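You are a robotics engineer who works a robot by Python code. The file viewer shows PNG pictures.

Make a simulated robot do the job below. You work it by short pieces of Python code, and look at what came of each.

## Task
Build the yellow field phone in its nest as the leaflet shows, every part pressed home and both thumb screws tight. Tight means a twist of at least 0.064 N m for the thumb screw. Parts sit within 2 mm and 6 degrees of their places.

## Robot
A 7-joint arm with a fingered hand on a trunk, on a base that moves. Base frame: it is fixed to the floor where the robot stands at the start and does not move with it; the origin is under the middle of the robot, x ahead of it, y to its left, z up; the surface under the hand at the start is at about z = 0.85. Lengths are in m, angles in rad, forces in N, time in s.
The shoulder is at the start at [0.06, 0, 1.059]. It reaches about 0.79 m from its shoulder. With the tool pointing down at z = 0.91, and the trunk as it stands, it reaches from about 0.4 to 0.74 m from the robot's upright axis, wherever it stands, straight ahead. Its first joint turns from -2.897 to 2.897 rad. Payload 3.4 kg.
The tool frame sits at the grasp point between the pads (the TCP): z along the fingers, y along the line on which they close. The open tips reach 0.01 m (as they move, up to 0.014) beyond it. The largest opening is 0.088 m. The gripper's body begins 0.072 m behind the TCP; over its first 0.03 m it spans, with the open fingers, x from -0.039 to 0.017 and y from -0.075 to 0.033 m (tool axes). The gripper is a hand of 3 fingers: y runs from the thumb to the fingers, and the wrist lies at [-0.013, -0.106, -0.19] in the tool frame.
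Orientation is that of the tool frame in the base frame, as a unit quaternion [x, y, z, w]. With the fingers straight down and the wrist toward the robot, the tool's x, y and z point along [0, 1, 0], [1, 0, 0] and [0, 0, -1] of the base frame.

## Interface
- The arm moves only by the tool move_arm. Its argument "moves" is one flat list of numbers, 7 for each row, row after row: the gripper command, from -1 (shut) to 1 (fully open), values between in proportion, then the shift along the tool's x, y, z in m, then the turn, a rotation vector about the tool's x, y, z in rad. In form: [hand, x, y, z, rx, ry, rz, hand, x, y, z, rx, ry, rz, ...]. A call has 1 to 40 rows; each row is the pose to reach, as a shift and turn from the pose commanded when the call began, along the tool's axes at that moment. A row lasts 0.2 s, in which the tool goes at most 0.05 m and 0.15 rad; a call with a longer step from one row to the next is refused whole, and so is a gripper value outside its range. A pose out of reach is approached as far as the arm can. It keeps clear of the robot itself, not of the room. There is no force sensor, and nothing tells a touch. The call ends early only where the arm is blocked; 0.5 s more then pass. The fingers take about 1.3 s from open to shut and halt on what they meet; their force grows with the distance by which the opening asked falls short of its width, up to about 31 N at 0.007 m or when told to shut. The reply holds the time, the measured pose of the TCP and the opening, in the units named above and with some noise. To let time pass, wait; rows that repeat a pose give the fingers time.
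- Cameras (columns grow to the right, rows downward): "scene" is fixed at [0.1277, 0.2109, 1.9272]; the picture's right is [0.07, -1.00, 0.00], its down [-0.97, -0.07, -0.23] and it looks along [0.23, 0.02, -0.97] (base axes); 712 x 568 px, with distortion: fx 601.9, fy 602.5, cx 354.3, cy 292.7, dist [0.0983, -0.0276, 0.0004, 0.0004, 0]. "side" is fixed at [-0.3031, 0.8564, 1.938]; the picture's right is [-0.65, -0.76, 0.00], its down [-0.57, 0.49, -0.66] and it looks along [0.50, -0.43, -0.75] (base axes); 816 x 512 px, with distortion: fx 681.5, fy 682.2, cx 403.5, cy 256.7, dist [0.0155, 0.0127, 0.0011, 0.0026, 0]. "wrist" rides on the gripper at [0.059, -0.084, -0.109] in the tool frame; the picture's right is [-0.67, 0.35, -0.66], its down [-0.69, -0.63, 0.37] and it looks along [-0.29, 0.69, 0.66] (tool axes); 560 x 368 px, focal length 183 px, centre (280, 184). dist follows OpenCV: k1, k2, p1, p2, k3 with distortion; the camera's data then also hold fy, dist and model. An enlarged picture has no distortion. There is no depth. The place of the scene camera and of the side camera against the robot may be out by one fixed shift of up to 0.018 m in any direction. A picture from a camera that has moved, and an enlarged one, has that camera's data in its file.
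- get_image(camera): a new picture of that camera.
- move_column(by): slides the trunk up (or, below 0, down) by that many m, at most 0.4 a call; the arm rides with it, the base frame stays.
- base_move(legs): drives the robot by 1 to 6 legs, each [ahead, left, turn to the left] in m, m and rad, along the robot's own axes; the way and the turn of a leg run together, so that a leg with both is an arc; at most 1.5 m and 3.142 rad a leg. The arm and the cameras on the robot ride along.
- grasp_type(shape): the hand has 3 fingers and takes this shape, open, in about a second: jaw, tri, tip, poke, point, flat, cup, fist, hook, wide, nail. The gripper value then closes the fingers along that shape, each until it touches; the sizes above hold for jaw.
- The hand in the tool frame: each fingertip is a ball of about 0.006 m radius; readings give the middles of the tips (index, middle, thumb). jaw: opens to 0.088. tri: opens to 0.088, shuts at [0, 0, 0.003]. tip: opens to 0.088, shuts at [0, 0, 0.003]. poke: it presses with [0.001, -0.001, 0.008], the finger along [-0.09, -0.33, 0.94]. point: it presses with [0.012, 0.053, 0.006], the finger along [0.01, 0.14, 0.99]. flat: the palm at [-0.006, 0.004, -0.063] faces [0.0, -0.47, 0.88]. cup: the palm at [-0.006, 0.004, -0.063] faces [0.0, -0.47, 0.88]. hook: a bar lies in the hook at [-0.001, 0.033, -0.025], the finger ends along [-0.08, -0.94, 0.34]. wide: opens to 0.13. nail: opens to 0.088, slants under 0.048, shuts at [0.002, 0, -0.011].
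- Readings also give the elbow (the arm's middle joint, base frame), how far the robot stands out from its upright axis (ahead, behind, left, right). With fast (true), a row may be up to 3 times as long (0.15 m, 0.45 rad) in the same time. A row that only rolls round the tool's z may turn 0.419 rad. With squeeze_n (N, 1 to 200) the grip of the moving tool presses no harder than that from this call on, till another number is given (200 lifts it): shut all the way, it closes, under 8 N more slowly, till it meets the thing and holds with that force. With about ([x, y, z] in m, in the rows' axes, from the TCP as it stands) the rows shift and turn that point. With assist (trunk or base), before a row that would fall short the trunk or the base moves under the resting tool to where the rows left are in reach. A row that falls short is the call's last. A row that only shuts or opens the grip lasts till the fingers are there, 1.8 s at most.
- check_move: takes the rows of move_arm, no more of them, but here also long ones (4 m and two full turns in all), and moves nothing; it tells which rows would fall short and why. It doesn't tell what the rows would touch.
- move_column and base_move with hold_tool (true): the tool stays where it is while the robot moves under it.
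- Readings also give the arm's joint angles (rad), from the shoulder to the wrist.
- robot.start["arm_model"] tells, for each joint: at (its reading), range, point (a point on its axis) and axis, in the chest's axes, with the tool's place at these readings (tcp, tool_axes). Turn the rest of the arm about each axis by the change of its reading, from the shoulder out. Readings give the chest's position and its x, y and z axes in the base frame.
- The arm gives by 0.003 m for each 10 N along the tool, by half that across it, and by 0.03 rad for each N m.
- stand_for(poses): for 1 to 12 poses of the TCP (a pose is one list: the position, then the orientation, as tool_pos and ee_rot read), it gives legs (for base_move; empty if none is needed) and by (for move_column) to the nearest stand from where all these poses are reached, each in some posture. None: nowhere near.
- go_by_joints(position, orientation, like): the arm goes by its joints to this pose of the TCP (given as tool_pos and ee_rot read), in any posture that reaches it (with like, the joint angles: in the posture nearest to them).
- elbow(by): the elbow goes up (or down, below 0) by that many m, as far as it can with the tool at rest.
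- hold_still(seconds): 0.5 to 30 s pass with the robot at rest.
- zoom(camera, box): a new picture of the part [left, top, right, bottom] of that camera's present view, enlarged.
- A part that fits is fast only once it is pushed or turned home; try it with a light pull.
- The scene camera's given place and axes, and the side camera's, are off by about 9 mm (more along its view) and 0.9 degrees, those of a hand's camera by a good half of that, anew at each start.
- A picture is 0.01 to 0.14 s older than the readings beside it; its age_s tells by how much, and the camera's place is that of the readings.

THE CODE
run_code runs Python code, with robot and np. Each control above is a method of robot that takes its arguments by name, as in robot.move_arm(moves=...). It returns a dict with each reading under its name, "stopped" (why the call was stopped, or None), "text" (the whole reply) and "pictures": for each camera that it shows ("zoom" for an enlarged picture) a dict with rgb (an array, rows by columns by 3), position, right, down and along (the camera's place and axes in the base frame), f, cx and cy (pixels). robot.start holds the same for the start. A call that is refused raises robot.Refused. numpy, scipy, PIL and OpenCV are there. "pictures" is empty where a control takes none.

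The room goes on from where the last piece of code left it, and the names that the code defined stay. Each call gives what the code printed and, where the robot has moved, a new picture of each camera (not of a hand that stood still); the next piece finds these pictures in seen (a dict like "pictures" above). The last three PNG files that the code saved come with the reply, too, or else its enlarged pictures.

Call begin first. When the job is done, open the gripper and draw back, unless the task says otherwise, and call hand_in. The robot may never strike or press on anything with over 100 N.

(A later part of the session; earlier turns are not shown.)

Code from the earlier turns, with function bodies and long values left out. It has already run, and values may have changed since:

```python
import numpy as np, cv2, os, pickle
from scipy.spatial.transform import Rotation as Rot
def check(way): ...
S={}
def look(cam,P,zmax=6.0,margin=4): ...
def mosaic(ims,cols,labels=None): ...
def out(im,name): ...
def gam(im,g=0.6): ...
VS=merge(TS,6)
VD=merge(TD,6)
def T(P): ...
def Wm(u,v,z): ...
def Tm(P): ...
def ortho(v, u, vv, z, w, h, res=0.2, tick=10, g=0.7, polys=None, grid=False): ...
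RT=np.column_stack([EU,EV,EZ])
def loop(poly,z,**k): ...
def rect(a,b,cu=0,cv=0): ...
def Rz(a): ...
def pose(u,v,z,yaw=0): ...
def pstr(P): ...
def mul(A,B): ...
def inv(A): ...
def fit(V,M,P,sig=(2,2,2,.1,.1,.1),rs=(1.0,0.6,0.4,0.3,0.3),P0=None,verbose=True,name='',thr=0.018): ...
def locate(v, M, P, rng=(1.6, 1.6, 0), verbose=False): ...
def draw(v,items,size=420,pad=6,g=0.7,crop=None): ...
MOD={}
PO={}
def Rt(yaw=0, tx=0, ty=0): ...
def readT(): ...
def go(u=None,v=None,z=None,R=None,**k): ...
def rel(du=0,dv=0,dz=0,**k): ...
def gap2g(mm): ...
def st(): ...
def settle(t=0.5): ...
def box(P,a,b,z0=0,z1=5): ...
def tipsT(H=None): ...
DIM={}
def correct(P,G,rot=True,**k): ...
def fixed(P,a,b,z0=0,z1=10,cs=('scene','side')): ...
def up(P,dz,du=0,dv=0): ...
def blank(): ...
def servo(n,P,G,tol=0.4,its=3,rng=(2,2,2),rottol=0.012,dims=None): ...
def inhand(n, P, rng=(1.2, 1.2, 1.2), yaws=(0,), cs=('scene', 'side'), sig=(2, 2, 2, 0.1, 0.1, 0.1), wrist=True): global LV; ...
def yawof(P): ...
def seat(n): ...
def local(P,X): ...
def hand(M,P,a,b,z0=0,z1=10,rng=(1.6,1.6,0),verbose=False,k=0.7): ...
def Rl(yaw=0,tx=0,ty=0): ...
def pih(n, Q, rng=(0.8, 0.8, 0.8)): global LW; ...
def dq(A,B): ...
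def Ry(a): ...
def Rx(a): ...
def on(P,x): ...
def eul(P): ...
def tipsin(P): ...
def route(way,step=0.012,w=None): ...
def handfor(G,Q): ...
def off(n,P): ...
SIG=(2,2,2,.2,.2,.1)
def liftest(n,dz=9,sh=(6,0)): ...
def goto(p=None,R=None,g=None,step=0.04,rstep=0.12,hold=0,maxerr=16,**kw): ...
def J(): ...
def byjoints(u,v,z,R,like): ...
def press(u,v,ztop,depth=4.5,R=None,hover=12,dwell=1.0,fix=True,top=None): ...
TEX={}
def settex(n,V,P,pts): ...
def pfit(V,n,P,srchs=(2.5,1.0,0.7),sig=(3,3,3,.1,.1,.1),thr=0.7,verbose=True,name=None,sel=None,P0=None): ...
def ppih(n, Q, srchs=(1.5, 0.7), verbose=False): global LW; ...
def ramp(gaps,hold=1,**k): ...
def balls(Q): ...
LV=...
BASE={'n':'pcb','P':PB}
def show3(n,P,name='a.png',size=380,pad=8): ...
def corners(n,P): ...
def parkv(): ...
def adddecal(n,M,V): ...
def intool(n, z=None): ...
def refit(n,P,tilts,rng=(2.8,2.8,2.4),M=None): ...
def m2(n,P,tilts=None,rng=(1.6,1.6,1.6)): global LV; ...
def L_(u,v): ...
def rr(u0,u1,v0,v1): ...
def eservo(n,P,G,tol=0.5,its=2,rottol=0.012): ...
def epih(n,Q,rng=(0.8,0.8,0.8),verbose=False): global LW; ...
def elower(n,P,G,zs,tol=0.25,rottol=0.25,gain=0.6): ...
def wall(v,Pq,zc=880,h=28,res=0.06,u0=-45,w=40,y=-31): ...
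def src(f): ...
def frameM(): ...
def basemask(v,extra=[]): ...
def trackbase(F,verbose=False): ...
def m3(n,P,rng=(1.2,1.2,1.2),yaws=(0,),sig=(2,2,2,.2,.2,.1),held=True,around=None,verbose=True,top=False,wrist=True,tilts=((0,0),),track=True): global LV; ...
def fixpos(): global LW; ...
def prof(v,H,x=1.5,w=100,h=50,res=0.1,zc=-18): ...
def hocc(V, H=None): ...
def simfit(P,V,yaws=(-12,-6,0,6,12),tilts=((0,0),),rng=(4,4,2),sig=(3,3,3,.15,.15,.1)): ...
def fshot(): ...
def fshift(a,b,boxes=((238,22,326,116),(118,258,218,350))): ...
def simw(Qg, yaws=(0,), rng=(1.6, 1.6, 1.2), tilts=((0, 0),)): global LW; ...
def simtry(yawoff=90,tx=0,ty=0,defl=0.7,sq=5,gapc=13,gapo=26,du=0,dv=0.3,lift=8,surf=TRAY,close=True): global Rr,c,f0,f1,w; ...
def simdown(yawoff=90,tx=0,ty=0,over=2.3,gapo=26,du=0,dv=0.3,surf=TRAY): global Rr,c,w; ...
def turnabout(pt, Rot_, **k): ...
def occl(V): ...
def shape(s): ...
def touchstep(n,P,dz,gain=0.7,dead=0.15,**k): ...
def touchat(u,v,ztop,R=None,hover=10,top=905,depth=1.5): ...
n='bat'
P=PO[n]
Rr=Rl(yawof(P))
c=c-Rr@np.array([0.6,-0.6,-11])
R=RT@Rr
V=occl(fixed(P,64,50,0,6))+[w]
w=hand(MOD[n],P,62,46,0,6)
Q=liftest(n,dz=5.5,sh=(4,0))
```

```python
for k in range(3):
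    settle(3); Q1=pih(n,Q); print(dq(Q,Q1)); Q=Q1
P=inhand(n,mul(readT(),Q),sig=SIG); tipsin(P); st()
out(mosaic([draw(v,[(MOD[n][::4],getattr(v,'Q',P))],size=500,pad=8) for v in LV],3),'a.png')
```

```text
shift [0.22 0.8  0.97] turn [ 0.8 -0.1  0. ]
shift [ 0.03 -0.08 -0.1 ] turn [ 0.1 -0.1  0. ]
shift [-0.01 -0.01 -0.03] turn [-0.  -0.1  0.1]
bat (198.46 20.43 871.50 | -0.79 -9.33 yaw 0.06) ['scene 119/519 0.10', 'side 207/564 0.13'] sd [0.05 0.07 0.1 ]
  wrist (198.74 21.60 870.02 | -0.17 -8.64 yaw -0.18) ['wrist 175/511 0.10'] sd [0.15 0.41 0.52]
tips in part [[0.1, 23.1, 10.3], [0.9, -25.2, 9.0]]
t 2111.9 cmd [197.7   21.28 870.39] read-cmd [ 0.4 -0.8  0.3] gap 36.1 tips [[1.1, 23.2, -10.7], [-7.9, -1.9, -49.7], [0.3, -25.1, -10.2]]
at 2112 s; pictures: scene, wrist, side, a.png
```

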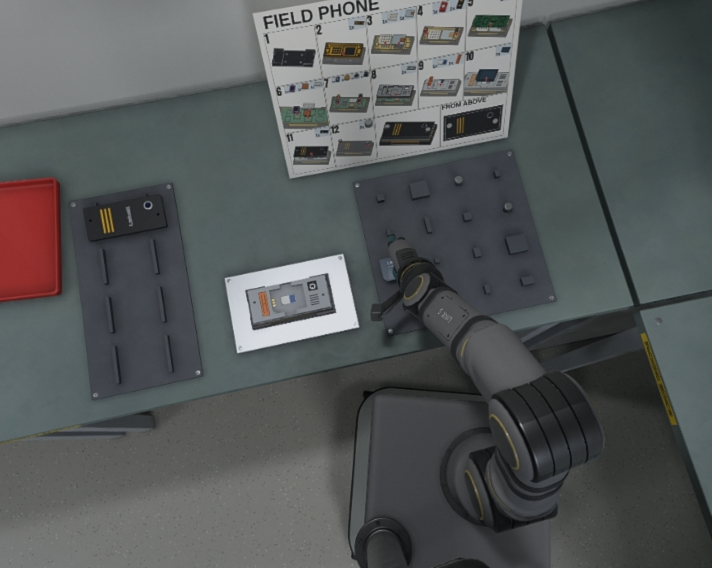

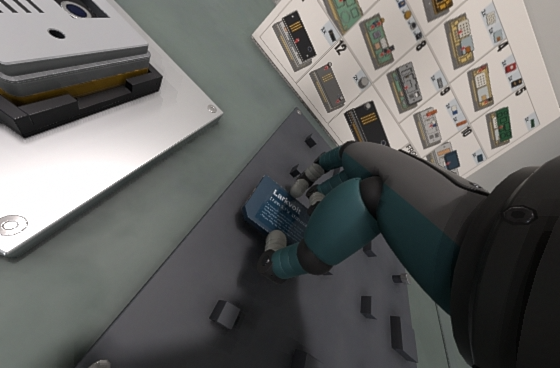

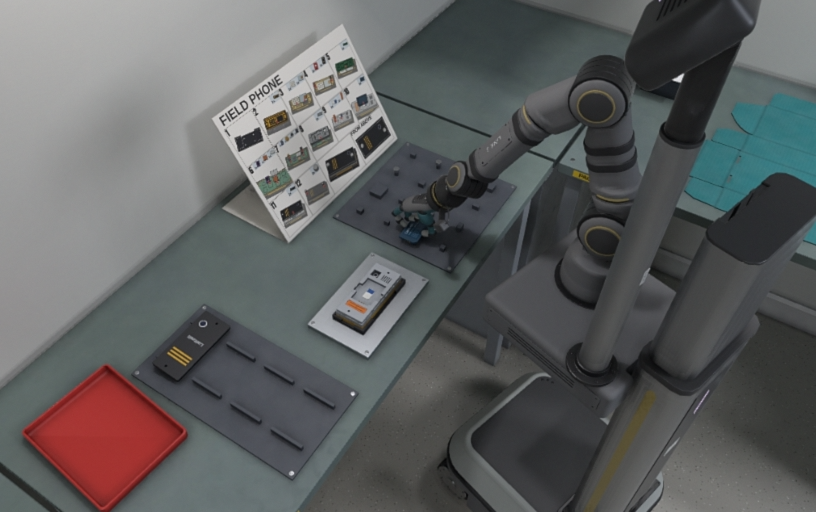

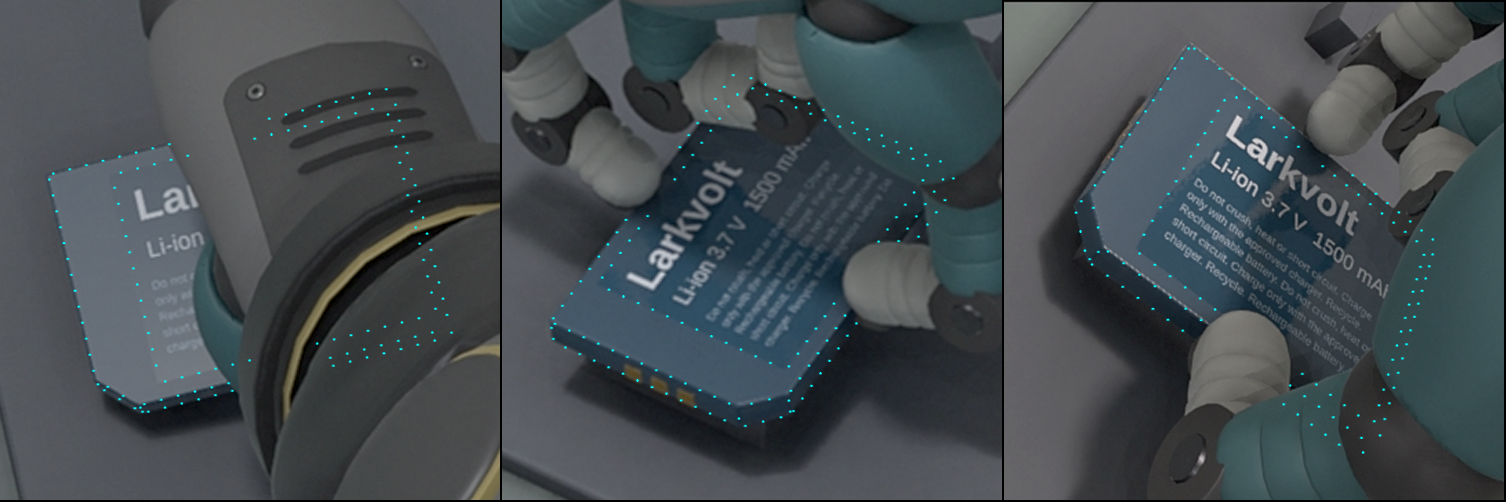

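```python
rel(dz=5,step=0.003); settle(1); Q1=pih(n,Q); print(dq(Q,Q1))
for k in range(2): rel(6,3,2,step=0.012); rel(-6,-3,-2,step=0.012)
settle(3); Q2=pih(n,Q1); print(dq(Q,Q2)); Q=Q2; st(); J()
P=inhand(n,mul(readT(),Q),sig=SIG); tipsin(P)
G=mul(up(seat(n),11),(Ry(-3.0),np.zeros(3))); Qf=mul(inv(readT()),P); p2,R2=handfor(G,Qf); print(p2,eul((RT.T@R2,p2)))
print(check([(Wm(130,20,885),R2),(Wm(100,10,p2[2]+2),R2),(Wm(*p2),R2),(Wm(p2[0],p2[1],p2[2]-10),R2)]))
```

```text
shift [0.4  0.71 0.62] turn [-0.1 -0.1  1.7]
shift [ 0.22 -0.16  1.6 ] turn [0.8 0.8 1.6]
t 2119.7 cmd [197.7   21.28 875.39] read-cmd [-0.4 -0.4  0. ] gap 35.8 tips [[1.1, 23.2, -10.7], [-7.9, -1.9, -49.7], [-0.5, -25.5, -10.4]]
joints [-0.377, 0.152, 0.084, 2.414, -2.073, 0.129, 2.208]
bat (197.99 19.88 875.02 | -0.38 -10.64 yaw 0.06) ['scene 125/512 0.09', 'side 252/572 0.10'] sd [0.05 0.06 0.11]
  wrist (198.37 20.59 873.89 | -0.22 -9.97 yaw 0.44) ['wrist 197/521 0.08'] sd [0.15 0.41 0.52]
tips in part [[0.3, 24.1, 11.4], [1.8, -24.6, 10.4]]
[ -3.6469   1.4893 898.2786] [ 179.5463   -7.5513 -179.7556]
every row is in reach
fingertips at the last pose, as now bent (base frame): [[0.384, 0.359, 0.899], [0.363, 0.338, 0.936], [0.337, 0.344, 0.899]]
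at 2120 s; pictures: scene, wrist, side, 4017_zoom.png, 4018_zoom.png, 4019_zoom.png
```

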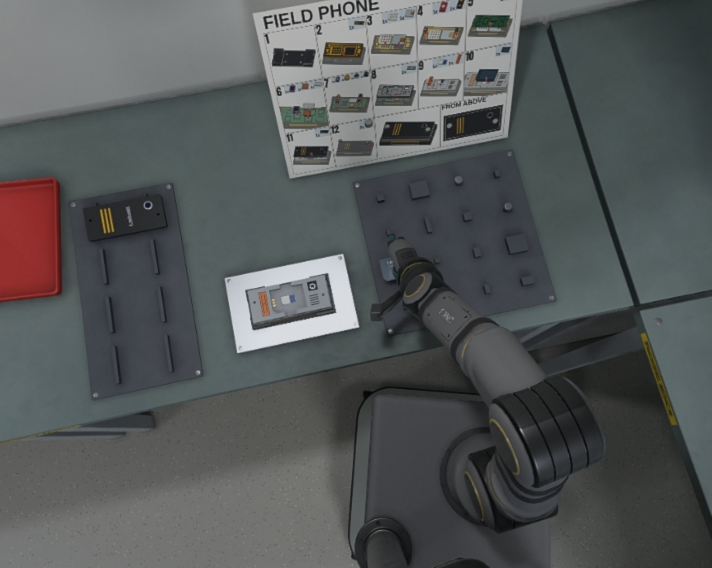

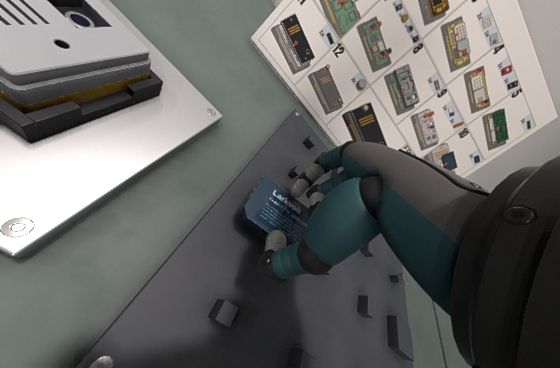

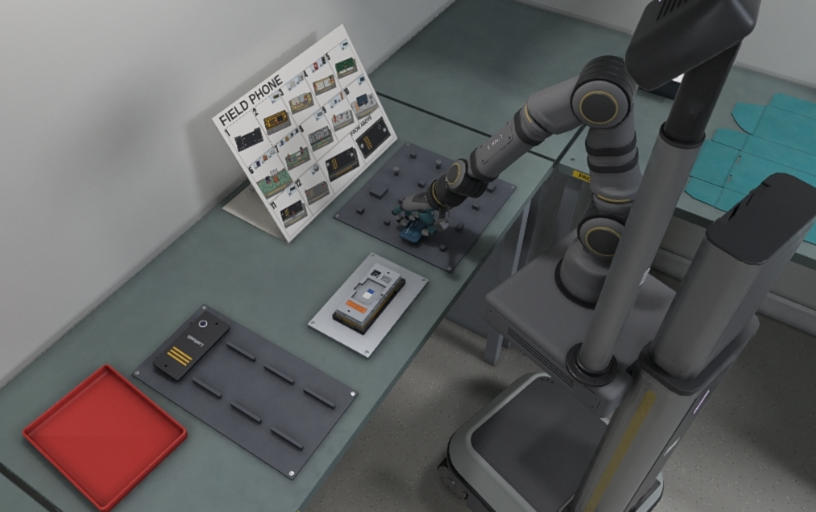

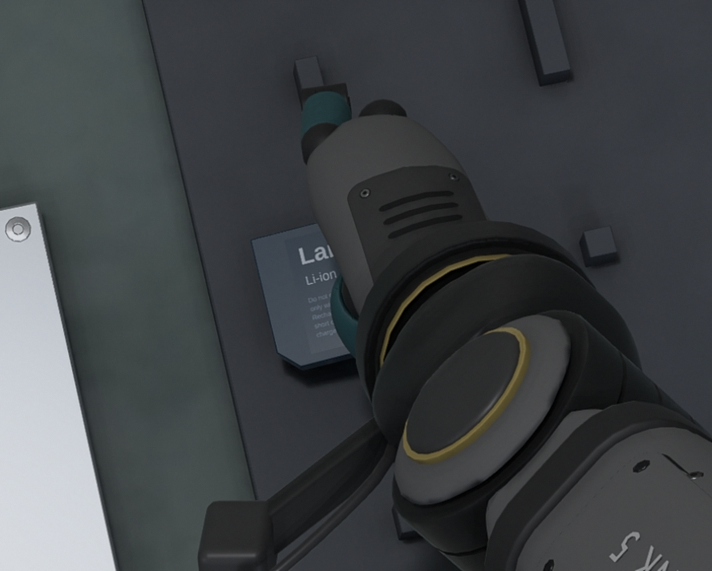

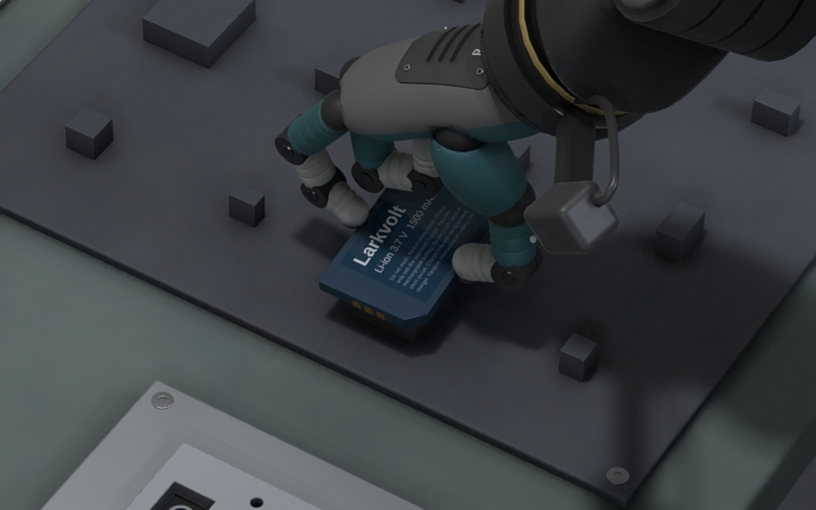

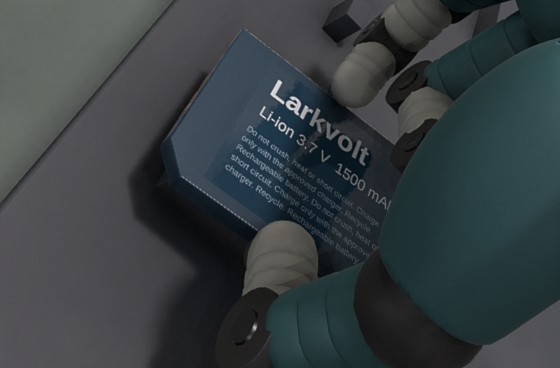

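```python
zt=5.75
pts=[(x,y,zt,8) for x in (-12,-5,2,9) for y in (11.5,)]+[(x,4.2,zt,7) for x in (-12,-5,2,9,16,21)]+[(x,y,zt,8) for x in (-11,-3,5,13,19) for y in (-4.5,-10.5)]
settex('bat',[VS],PO['bat'],pts)
Qa=ppih(n,Q,srchs=(2.5,1.0,0.7),verbose=True); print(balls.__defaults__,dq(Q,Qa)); 
print('nails in part',[local(Qa,np.array(t)*1000+[0,0,6.9]).round(2).tolist() for t in S['r']['fingertips'][::2]])
for k in range(3):
    for j in range(2): rel(5,3,1.5,step=0.012); rel(-5,-3,-1.5,step=0.012)
    settle(2); Qb=ppih(n,Qa); print(dq(Qa,Qb),TEX['bat']['n'],S['r']['finger_gap'])
Pp=pfit(occl(fixed(P,60,44,0,6)),n,P); tipsin(Pp); blank()
```

```text
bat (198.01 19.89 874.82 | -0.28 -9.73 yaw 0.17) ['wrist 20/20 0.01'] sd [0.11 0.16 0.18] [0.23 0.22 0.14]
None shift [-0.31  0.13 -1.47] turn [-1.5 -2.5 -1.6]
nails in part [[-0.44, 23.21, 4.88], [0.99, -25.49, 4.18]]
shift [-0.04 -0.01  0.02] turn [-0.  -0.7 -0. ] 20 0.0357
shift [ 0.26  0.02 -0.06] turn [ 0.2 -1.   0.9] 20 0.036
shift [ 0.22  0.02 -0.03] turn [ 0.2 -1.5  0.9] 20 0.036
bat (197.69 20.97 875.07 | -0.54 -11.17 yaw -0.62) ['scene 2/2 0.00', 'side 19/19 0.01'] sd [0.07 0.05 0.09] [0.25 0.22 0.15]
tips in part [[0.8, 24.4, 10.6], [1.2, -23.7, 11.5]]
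at 2134 s; pictures: scene, wrist, side, a.png
```

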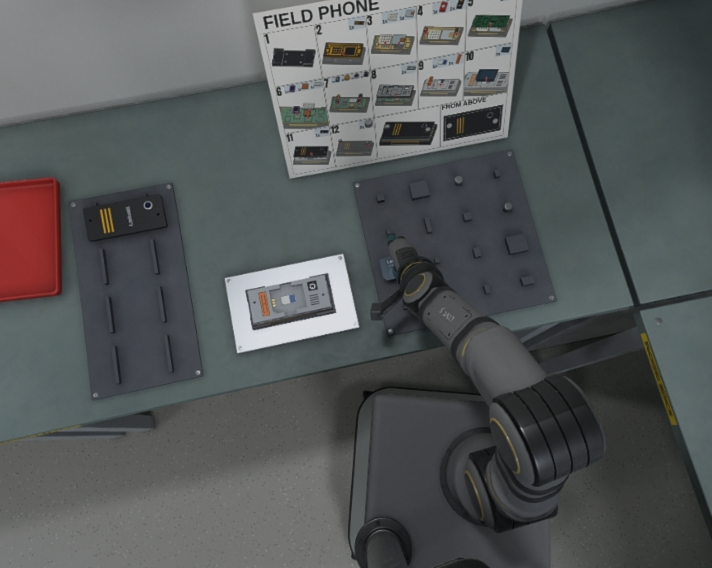

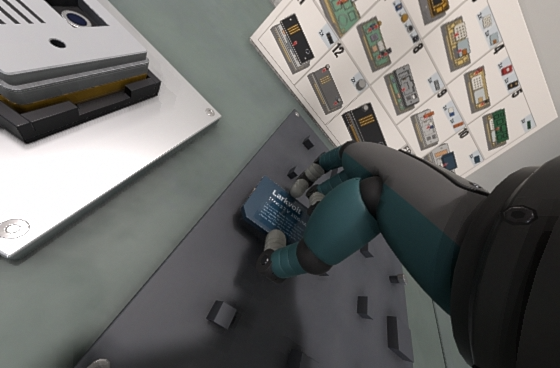

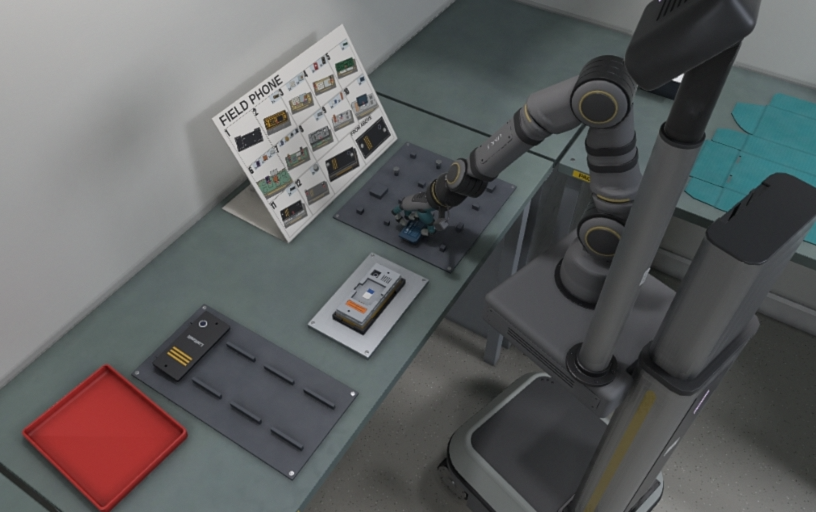

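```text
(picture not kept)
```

```python
Q=Qb; Qf=mul(inv(readT()),Pp); G=mul(up(seat(n),15),(Ry(-3.0),np.zeros(3))); p2,R2=handfor(G,Qf); print(p2); R=S['cR']
route([((190,20,880),R),((140,15,890),R2),((115,10,p2[2]),R2)],step=0.008,w=34); Q1=ppih(n,Q); print(dq(Q,Q1)); J()
if abs(np.degrees(Rot.from_matrix(Q1[0]@Q[0].T).as_rotvec())).max()<4:
    route([(tuple(p2),R2)],step=0.008,w=34); Q2=ppih(n,Q1); print(dq(Q,Q2)); Q=Q2; J()
def mb(n,P,srchs=(2.5,1.0,0.7),verbose=True,edges=True):
    global LV
    a,b,h=DIM[n]; F=fixed(P,a,b,0,h); w=look('wrist',box(P,a+4,b+4,-2,h)+box(BASE['P'],120,60,8,14)); LV=occl(F+[w])
    for v in LV: basemask(v,[(MOD[n],P)])
    trackbase(F); w.H=locate(w,MOD[BASE['n']],BASE['P'],rng=(2,2,1.6))
    for v in LV: v.mask=None
    Q=pfit(LV,n,P,srchs,verbose=False); k=TEX[n]['n']
    if verbose: print(n,'patches',k,[len(v.obs) for v in LV],'off seat',pstr(off(n,Q)))
    if edges:
        Qe=fit(LV,MOD[n],Q,sig=(.5,.5,.5,.01,.01,.01),rs=(0.5,0.35,0.3),verbose=False)
        if verbose: print('     edges',pstr(off(n,Qe)))
    return Q
P=mb(n,mul(readT(),Q)); show3(n,P,pad=12,size=480)
```

```text
[ -2.8502   1.7882 901.4123]
shift [-0.47  0.    0.27] turn [-0.5 -2.  -0.8]
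joints [-0.475, 0.089, 0.195, 2.398, -1.653, 0.131, 2.018]
shift [-0.6   0.03  0.36] turn [-0.5 -3.8 -0.7]
joints [-0.67, 0.278, 0.365, 2.168, -1.361, 0.417, 1.95]
bat patches 39 [2, 19, 19] off seat (0.69 1.41 12.78 | 0.83 -6.89 yaw 0.34)
     edges (0.61 1.33 12.87 | 0.83 -6.07 yaw 0.34)
at 2143 s; pictures: scene, wrist, side, a.png
```

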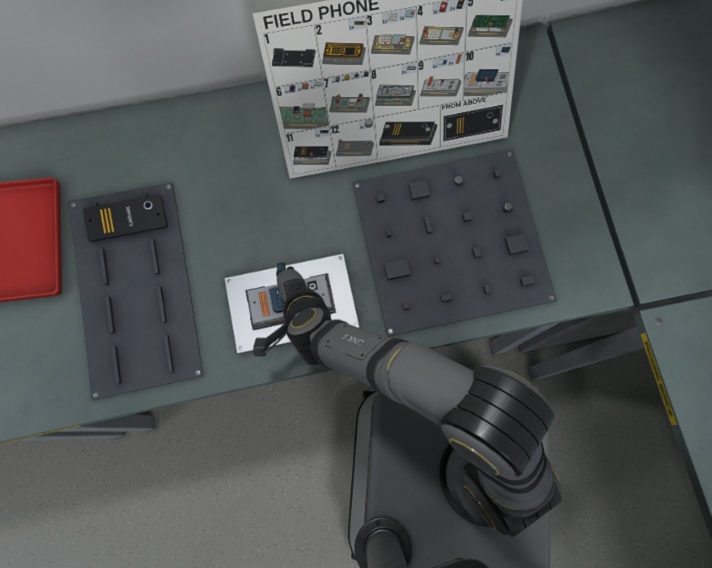

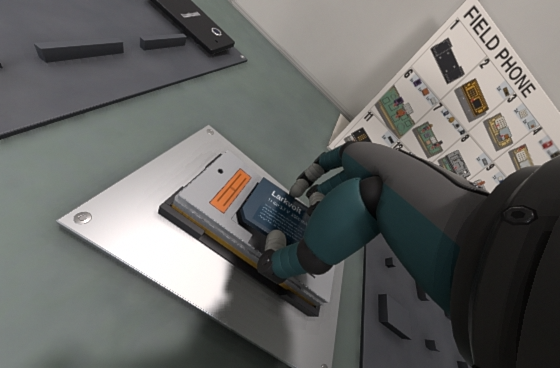

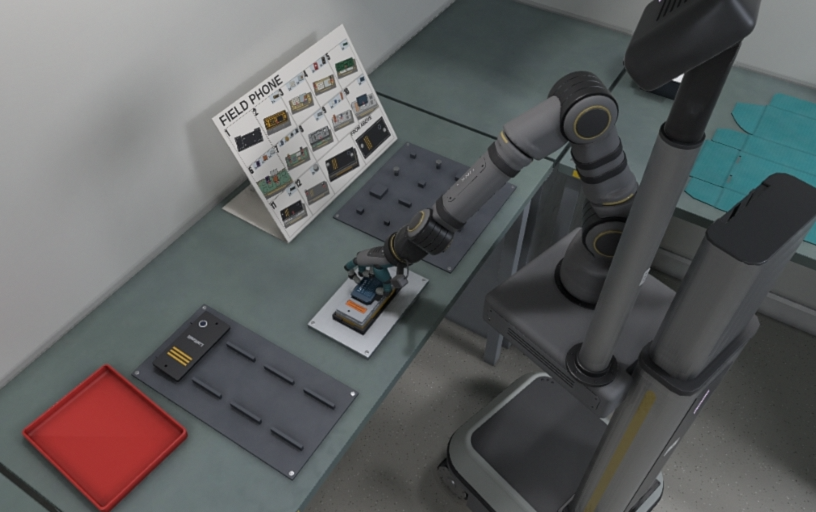

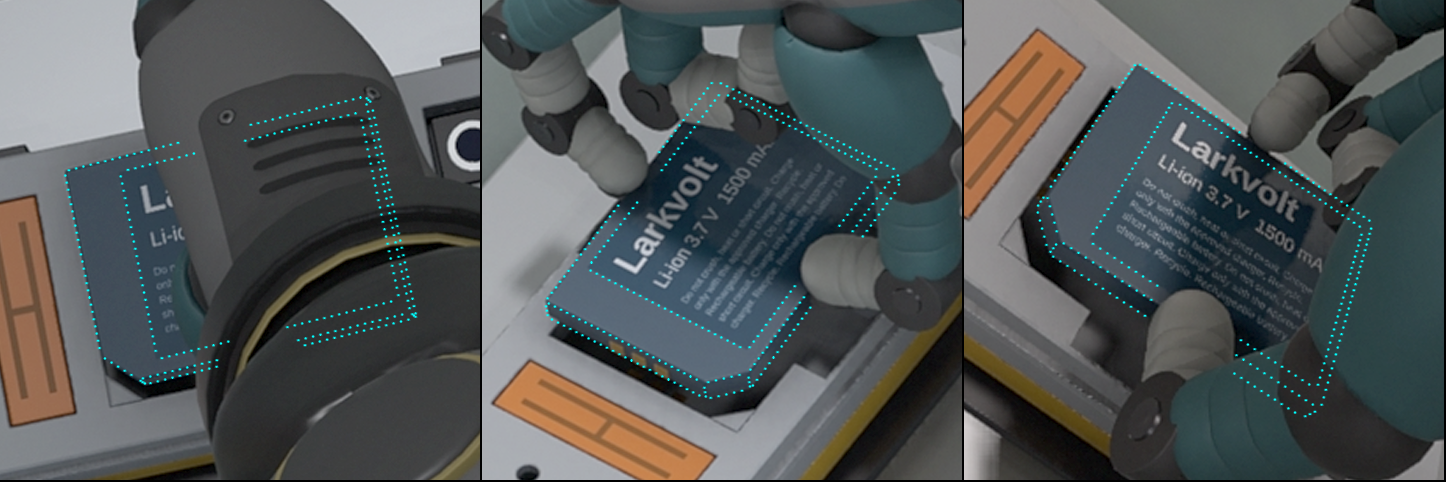

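```python
def bstep(P,dz,aim=(0,0),gain=0.7,rot=False,dead=0.15):
    E=off(n,P); e=E[1][:2]-aim; d=-e*gain*(abs(e)>dead); P0=up(P,dz,*d)
    if rot:
        a=eul(E); P0=(Rz(np.radians(-a[2]*0.8))@Rx(-a[0]*0.6)@P0[0],P0[1])
    correct(P,P0,step=0.0008); P=mb(n,up(P0,-dz*0.2),srchs=(2.0,0.8),edges=False); corners(n,P)
    print('   read-cmd',(Tm(S['p'])-Tm(S['cp'])).round(1),'gap %.1f'%(S['r']['finger_gap']*1000)); return P
P=bstep(P,-2.0,aim=(1.0,0),gain=0.85,rot=True)
P=bstep(P,-0.9,aim=(1.0,0),gain=0.6)
show3(n,P,pad=8,size=480)
```

```text
bat patches 40 [2, 19, 19] off seat (0.37 0.31 11.94 | 0.28 -7.02 yaw 0.42)
[[-28.09, -20.66, 8.31], [29.16, -20.24, 15.36], [28.83, 21.28, 15.56], [-28.42, 20.86, 8.52]]
   read-cmd [-0.8  1.  -0.9] gap 35.8
bat patches 38 [2, 19, 17] off seat (1.16 -0.53 11.03 | 0.33 -7.11 yaw 0.40)
[[-27.3, -21.49, 7.34], [29.94, -21.09, 14.48], [29.62, 20.43, 14.71], [-27.62, 20.04, 7.57]]
   read-cmd [-1.7  1.3  0.6] gap 35.8
at 2146 s; pictures: scene, wrist, side, a.png
```

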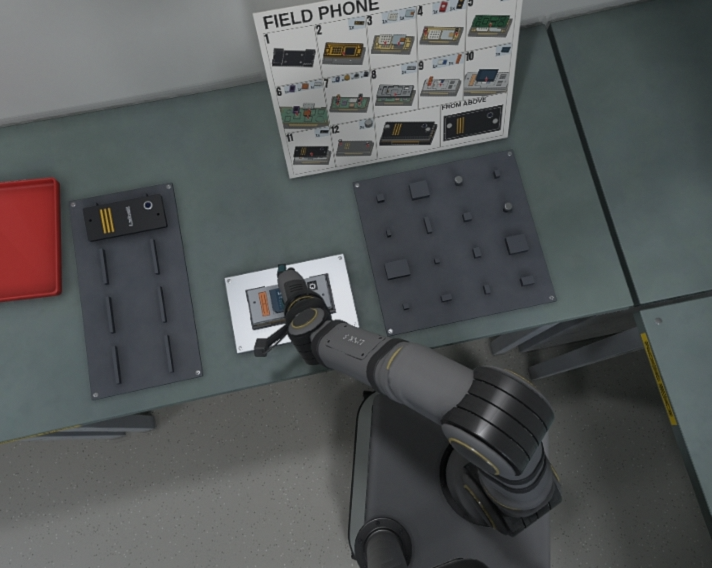

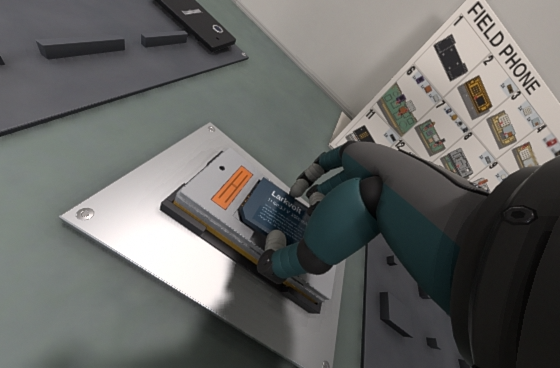

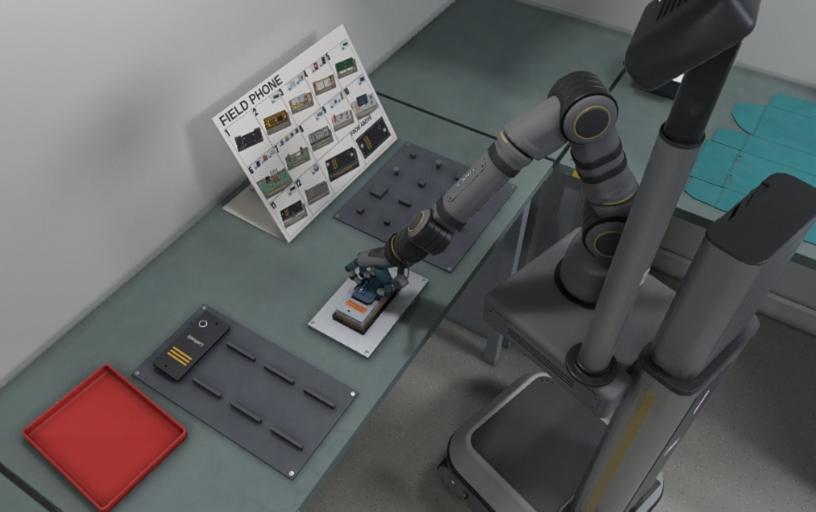

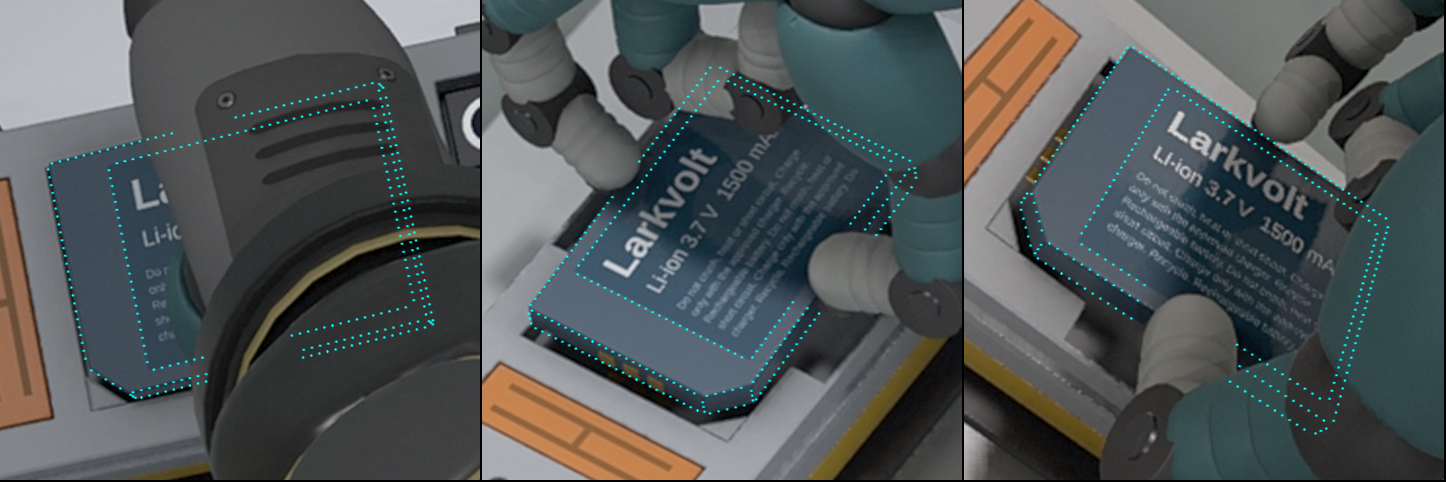

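```python
P=bstep(P,-0.7,aim=(1.0,0.1),gain=0.7,rot=False)
for k in range(4):
    P=bstep(P,-0.9,aim=(0.8,0.05),gain=0.5)
    E=off(n,P)
    if Tm(S['p'])[2]-Tm(S['cp'])[2]>1.8 or eul(E)[1]>-4.5: break
show3(n,P,pad=8,size=480)
```

```text
bat patches 40 [2, 20, 18] off seat (0.82 -1.00 10.49 | 0.06 -6.96 yaw -0.20)
[[-27.88, -21.67, 6.97], [29.38, -21.87, 13.96], [29.52, 19.66, 14.01], [-27.74, 19.86, 7.02]]
   read-cmd [ 0.2 -1.8 -1. ] gap 35.8
bat patches 40 [2, 20, 19] off seat (0.90 -0.33 8.81 | -0.04 -7.09 yaw -0.46)
[[-27.89, -20.86, 5.27], [29.35, -21.32, 12.38], [29.69, 20.2, 12.35], [-27.55, 20.67, 5.23]]
   read-cmd [-0.5 -0.  -0.5] gap 35.8
bat patches 40 [2, 20, 18] off seat (0.15 0.10 8.19 | 0.03 -6.75 yaw -0.19)
[[-28.56, -20.57, 4.79], [28.72, -20.76, 11.56], [28.86, 20.77, 11.59], [-28.42, 20.96, 4.81]]
   read-cmd [-1.  -0.2 -1. ] gap 35.8
bat patches 41 [2, 20, 19] off seat (0.16 -0.27 7.60 | 0.07 -7.10 yaw -0.28)
[[-28.56, -20.9, 4.01], [28.68, -21.18, 11.14], [28.88, 20.35, 11.19], [-28.37, 20.63, 4.06]]
   read-cmd [-1.8 -1.4 -0. ] gap 35.8
bat patches 39 [2, 20, 17] off seat (1.17 -0.05 7.13 | -0.06 -7.22 yaw -0.28)
[[-27.55, -20.68, 3.53], [29.68, -20.95, 10.77], [29.88, 20.57, 10.73], [-27.35, 20.85, 3.48]]
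   read-cmd [-0.5  0.2  0.9] gap 35.8
at 2152 s; pictures: scene, wrist, side, a.png
```

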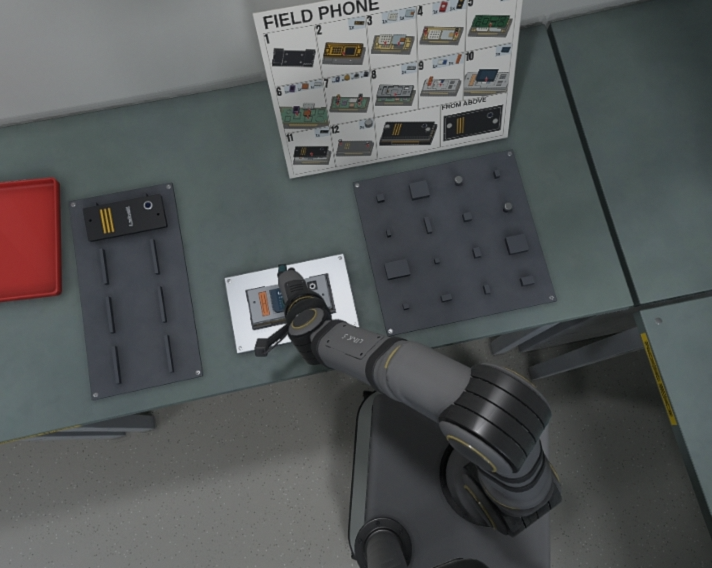

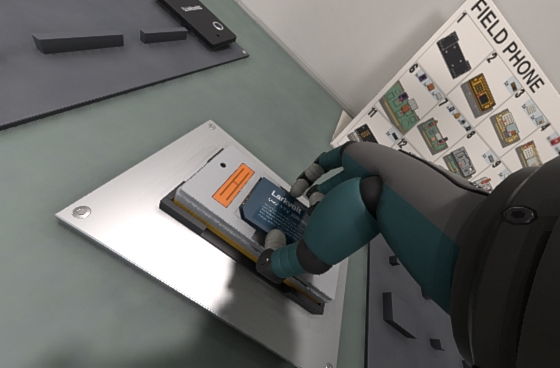

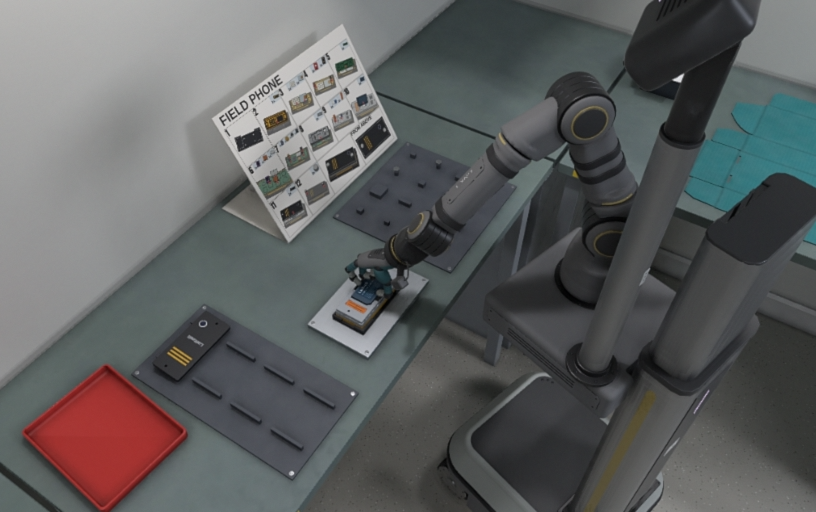

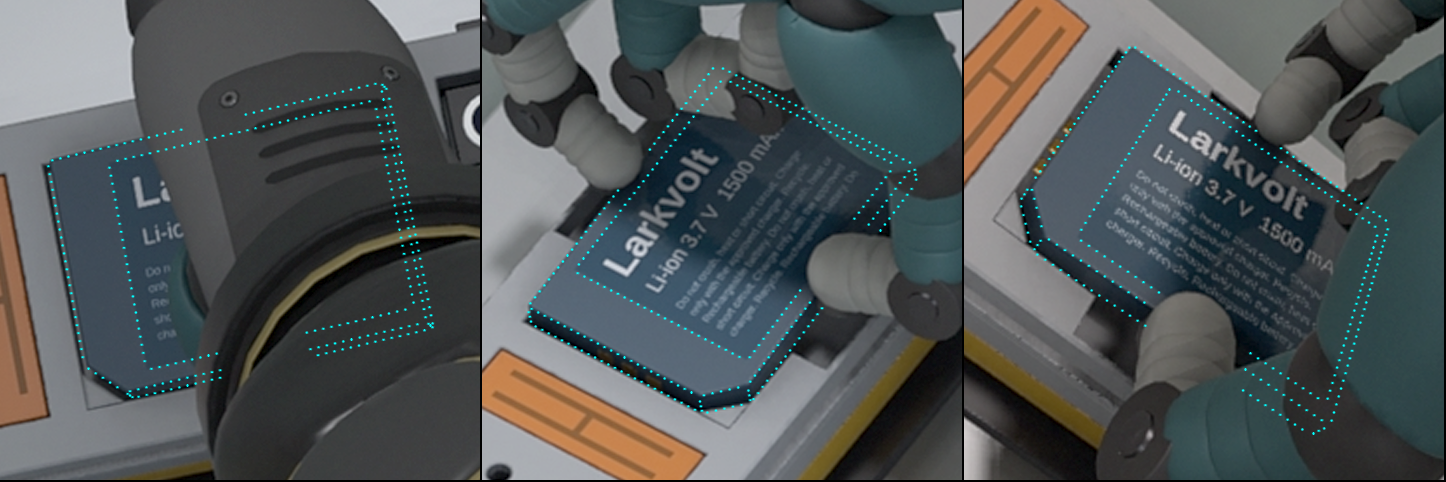

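```python
for k in range(7):
    P=bstep(P,-1.0,aim=(0.15,0.0),gain=0.6)
    E=off(n,P)
    if Tm(S['p'])[2]-Tm(S['cp'])[2]>2.0 or E[1][2]<1.8: break
show3(n,P,pad=8,size=480)
```

```text
bat patches 39 [2, 20, 17] off seat (0.37 0.19 6.11 | 0.05 -6.51 yaw 0.04)
[[-28.27, -20.6, 2.82], [29.04, -20.56, 9.37], [29.01, 20.97, 9.4], [-28.31, 20.93, 2.86]]
   read-cmd [-1.3  0.9  0.4] gap 35.8
bat patches 40 [2, 20, 19] off seat (0.27 0.19 4.90 | 0.09 -4.14 yaw 0.09)
[[-28.47, -20.62, 2.79], [29.07, -20.53, 6.95], [29.0, 21.0, 7.02], [-28.53, 20.91, 2.85]]
   read-cmd [-0.3 -0.8 -0.6] gap 35.8
bat patches 41 [2, 20, 19] off seat (0.64 -0.09 3.09 | 0.04 -5.78 yaw 0.74)
[[-27.78, -21.22, 0.17], [29.6, -20.48, 5.98], [29.06, 21.04, 6.02], [-28.32, 20.3, 0.2]]
   read-cmd [ 1.3 -0.  -0.5] gap 36.0
bat patches 40 [2, 20, 18] off seat (0.63 -0.16 3.20 | -0.02 -5.85 yaw 0.81)
[[-27.77, -21.32, 0.26], [29.61, -20.51, 6.14], [29.03, 21.01, 6.13], [-28.35, 20.2, 0.25]]
   read-cmd [ 1.6 -0.   0.5] gap 36.0
bat patches 38 [2, 19, 19] off seat (0.01 -0.23 2.85 | -0.09 -5.09 yaw 0.71)
[[-28.46, -21.35, 0.32], [28.99, -20.64, 5.44], [28.49, 20.88, 5.38], [-28.97, 20.17, 0.26]]
   read-cmd [-0.8 -0.3  0.2] gap 35.8
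bat patches 41 [2, 20, 19] off seat (-0.15 -0.07 1.41 | -0.12 -2.35 yaw 0.43)
[[-28.82, -21.05, 0.28], [28.82, -20.62, 2.64], [28.51, 20.91, 2.55], [-29.13, 20.47, 0.19]]
   read-cmd [-1.9  0.4 -0. ] gap 36.0
at 2159 s; pictures: scene, wrist, side, a.png
```

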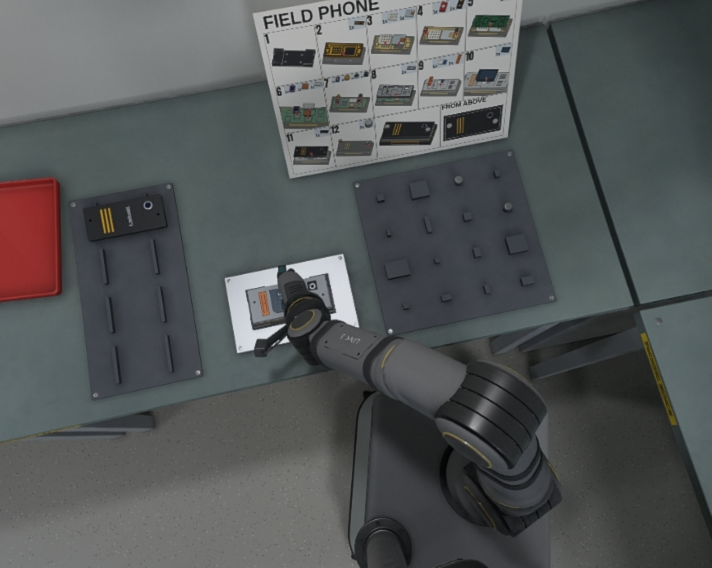

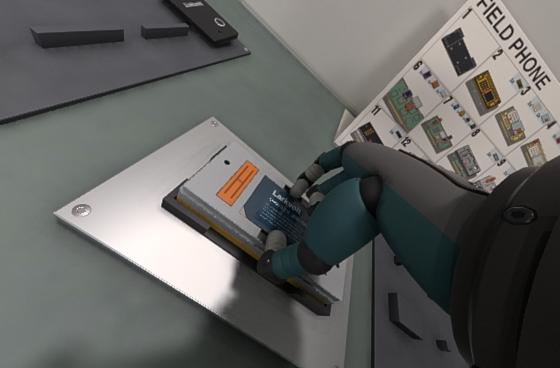

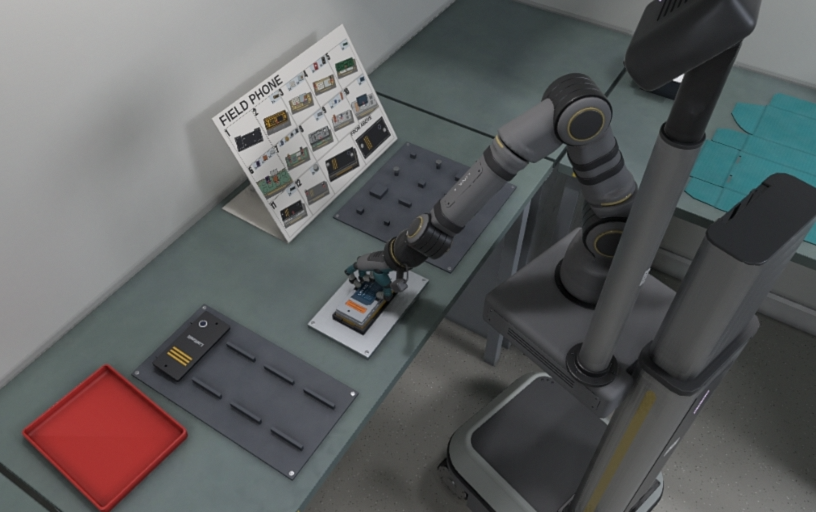

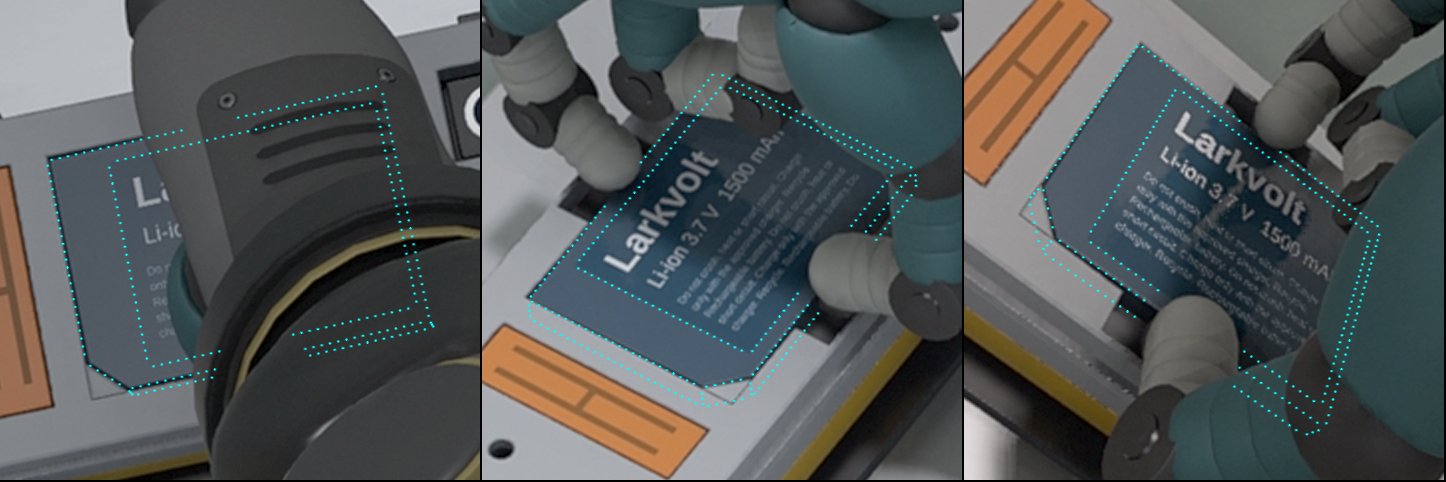

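```python
ramp([40,44],hold=3); st(); rel(dz=3,step=0.001); rel(dz=25,step=0.005); go(z=985,R=Rt(0),step=0.02)
goto(g=gap2g(70),hold=3,squeeze_n=30); shape('poke'); settle(1); st()
byjoints(20,-10,1000,Rt(90),(0.28,0.94,1.27,1.665,-0.4,0.82,-0.95)); parkv(); J()
P=mb(n,up(seat(n),0.2),srchs=(2.0,0.8)); corners(n,P); show3(n,P,pad=8,size=480)
```

```text
t 2161.5 cmd [ -2.99   1.75 888.21] read-cmd [-1.7  0.7  0.4] gap 44.5 tips [[-0.1, 28.0, -10.6], [-8.4, -3.0, -38.6], [-0.4, -28.1, -11.5]]
t 2170.4 cmd [ -2.99   1.75 985.  ] read-cmd [-2.1 -0.6  1.2] gap 0.0 tips [[2.0, -0.1, 2.9], [-7.3, -3.0, -39.4], [5.2, -2.2, -34.6]]
joints [0.492, 0.761, 1.501, 1.843, -0.29, 0.845, -0.878]
t 2173.6 cmd [  20.  -10. 1000.] read-cmd [-0.4 -0.5  0.2] gap 0.0 tips [[2.0, -0.1, 2.9], [-7.3, -3.0, -39.4], [5.2, -2.2, -34.6]]
joints [0.262, 0.986, 1.218, 1.639, -0.41, 0.796, -0.997]
bat patches 55 [20, 20, 20] off seat (-0.13 0.23 -0.01 | -0.09 -0.04 yaw 0.02)
     edges (-0.36 0.47 0.08 | 0.45 -0.16 yaw -0.07)
[[-28.96, -20.54, 0.0], [28.72, -20.52, 0.05], [28.71, 21.01, -0.02], [-28.98, 20.99, -0.06]]
at 2176 s; pictures: scene, wrist, side, a.png
```

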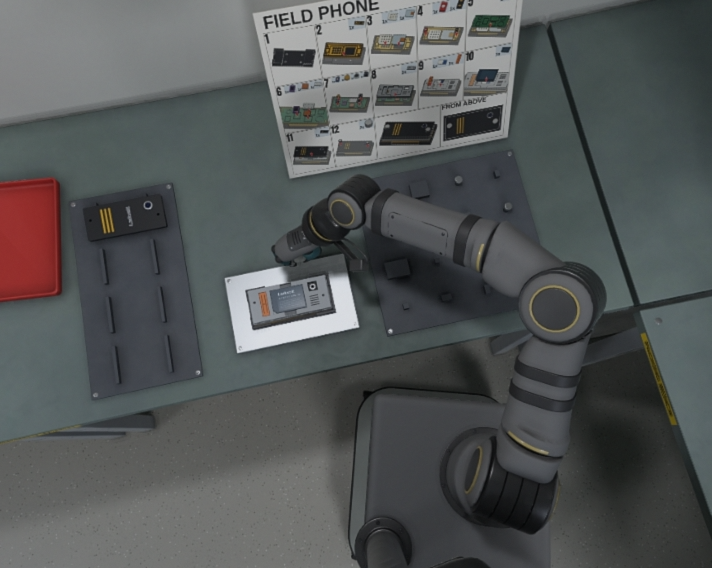

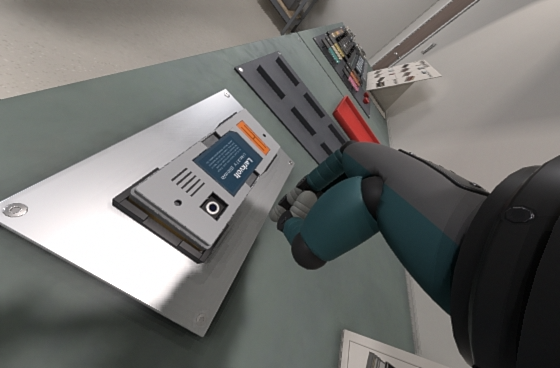

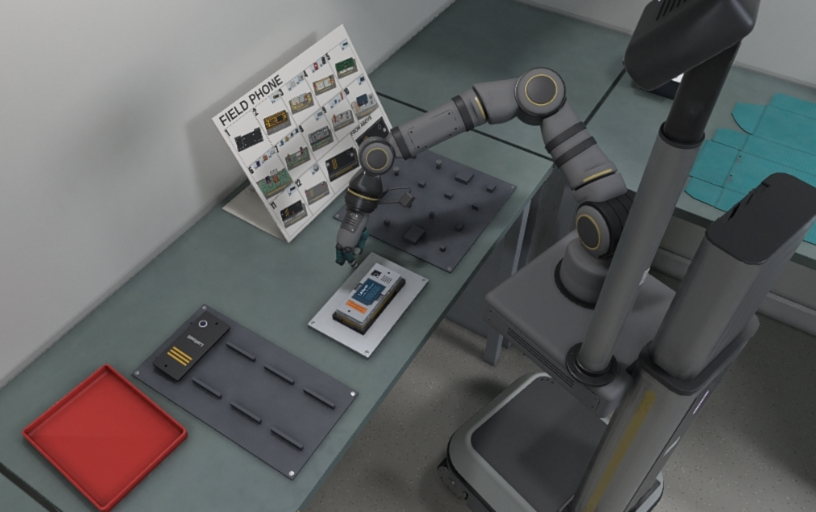

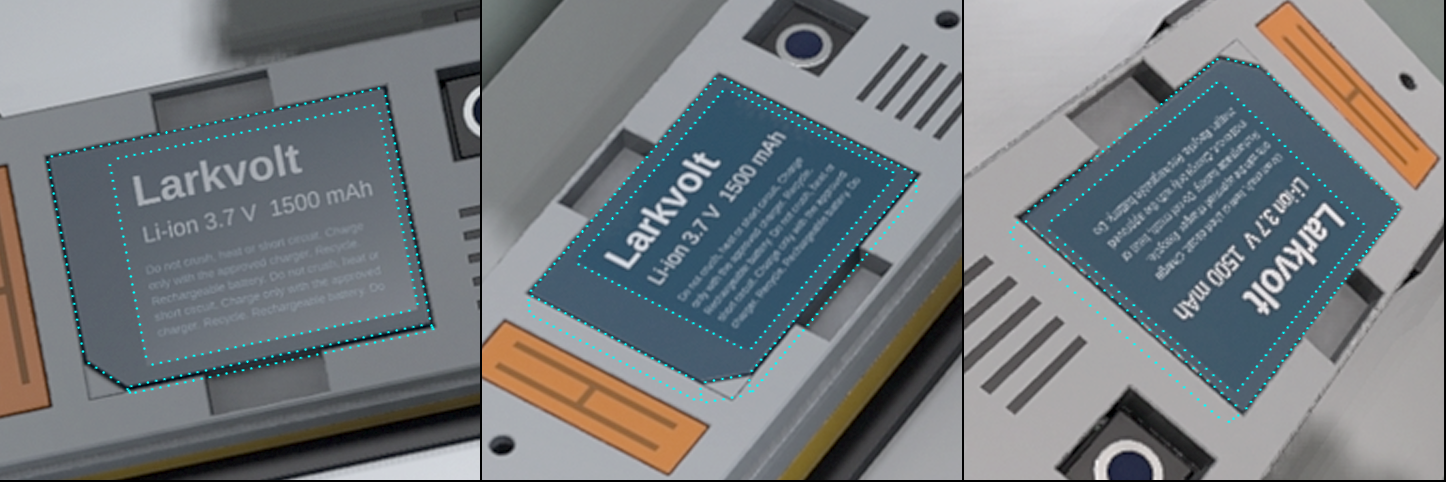

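```python
BASE['placed']=['sim','ant','bat']
for du in (-18,1,20):
    c=on(seat(n),(du,0,DIM[n][2])); press(c[0],c[1],c[2],depth=5.5,top=908)
parkv(); P=mb(n,P,srchs=(1.5,0.7)); corners(n,P)
Pc=pose(-265,216.5,866,0); VC=fixed(Pc,150,72,-6,12)
out(np.vstack([ortho(v,-265,216.5,870.6,170,90,0.16) for v in VC]),'a.png')
out(mosaic([gam(v.rgb,0.55) for v in VC],2),'b.png')
```

```text
corr [-0.5  0.7 -0.1]
  press give 5.8 ball [-22.9   0.1 899.6] tip [-21.   -0.6 899.9]
  corr [-0.6  0.6 -0.6]
  press give 6.3 ball [ -3.8   1.3 899.2] tip [ -3.8   0.9 899.8]
  corr [-1.2  0.3 -0.7]
  press give 1.2 ball [ 13.8   0.7 895. ] tip [ 20.7  -1.1 898.7]
bat patches 47 [20, 20, 20] off seat (-0.16 -0.04 0.16 | -0.09 0.02 yaw 0.05)
     edges (-0.30 -0.05 0.24 | -0.03 -0.45 yaw 0.11)
[[-28.98, -20.82, 0.2], [28.7, -20.78, 0.18], [28.67, 20.75, 0.12], [-29.02, 20.71, 0.14]]
at 2205 s; pictures: scene, wrist, side, a.png, b.png
```

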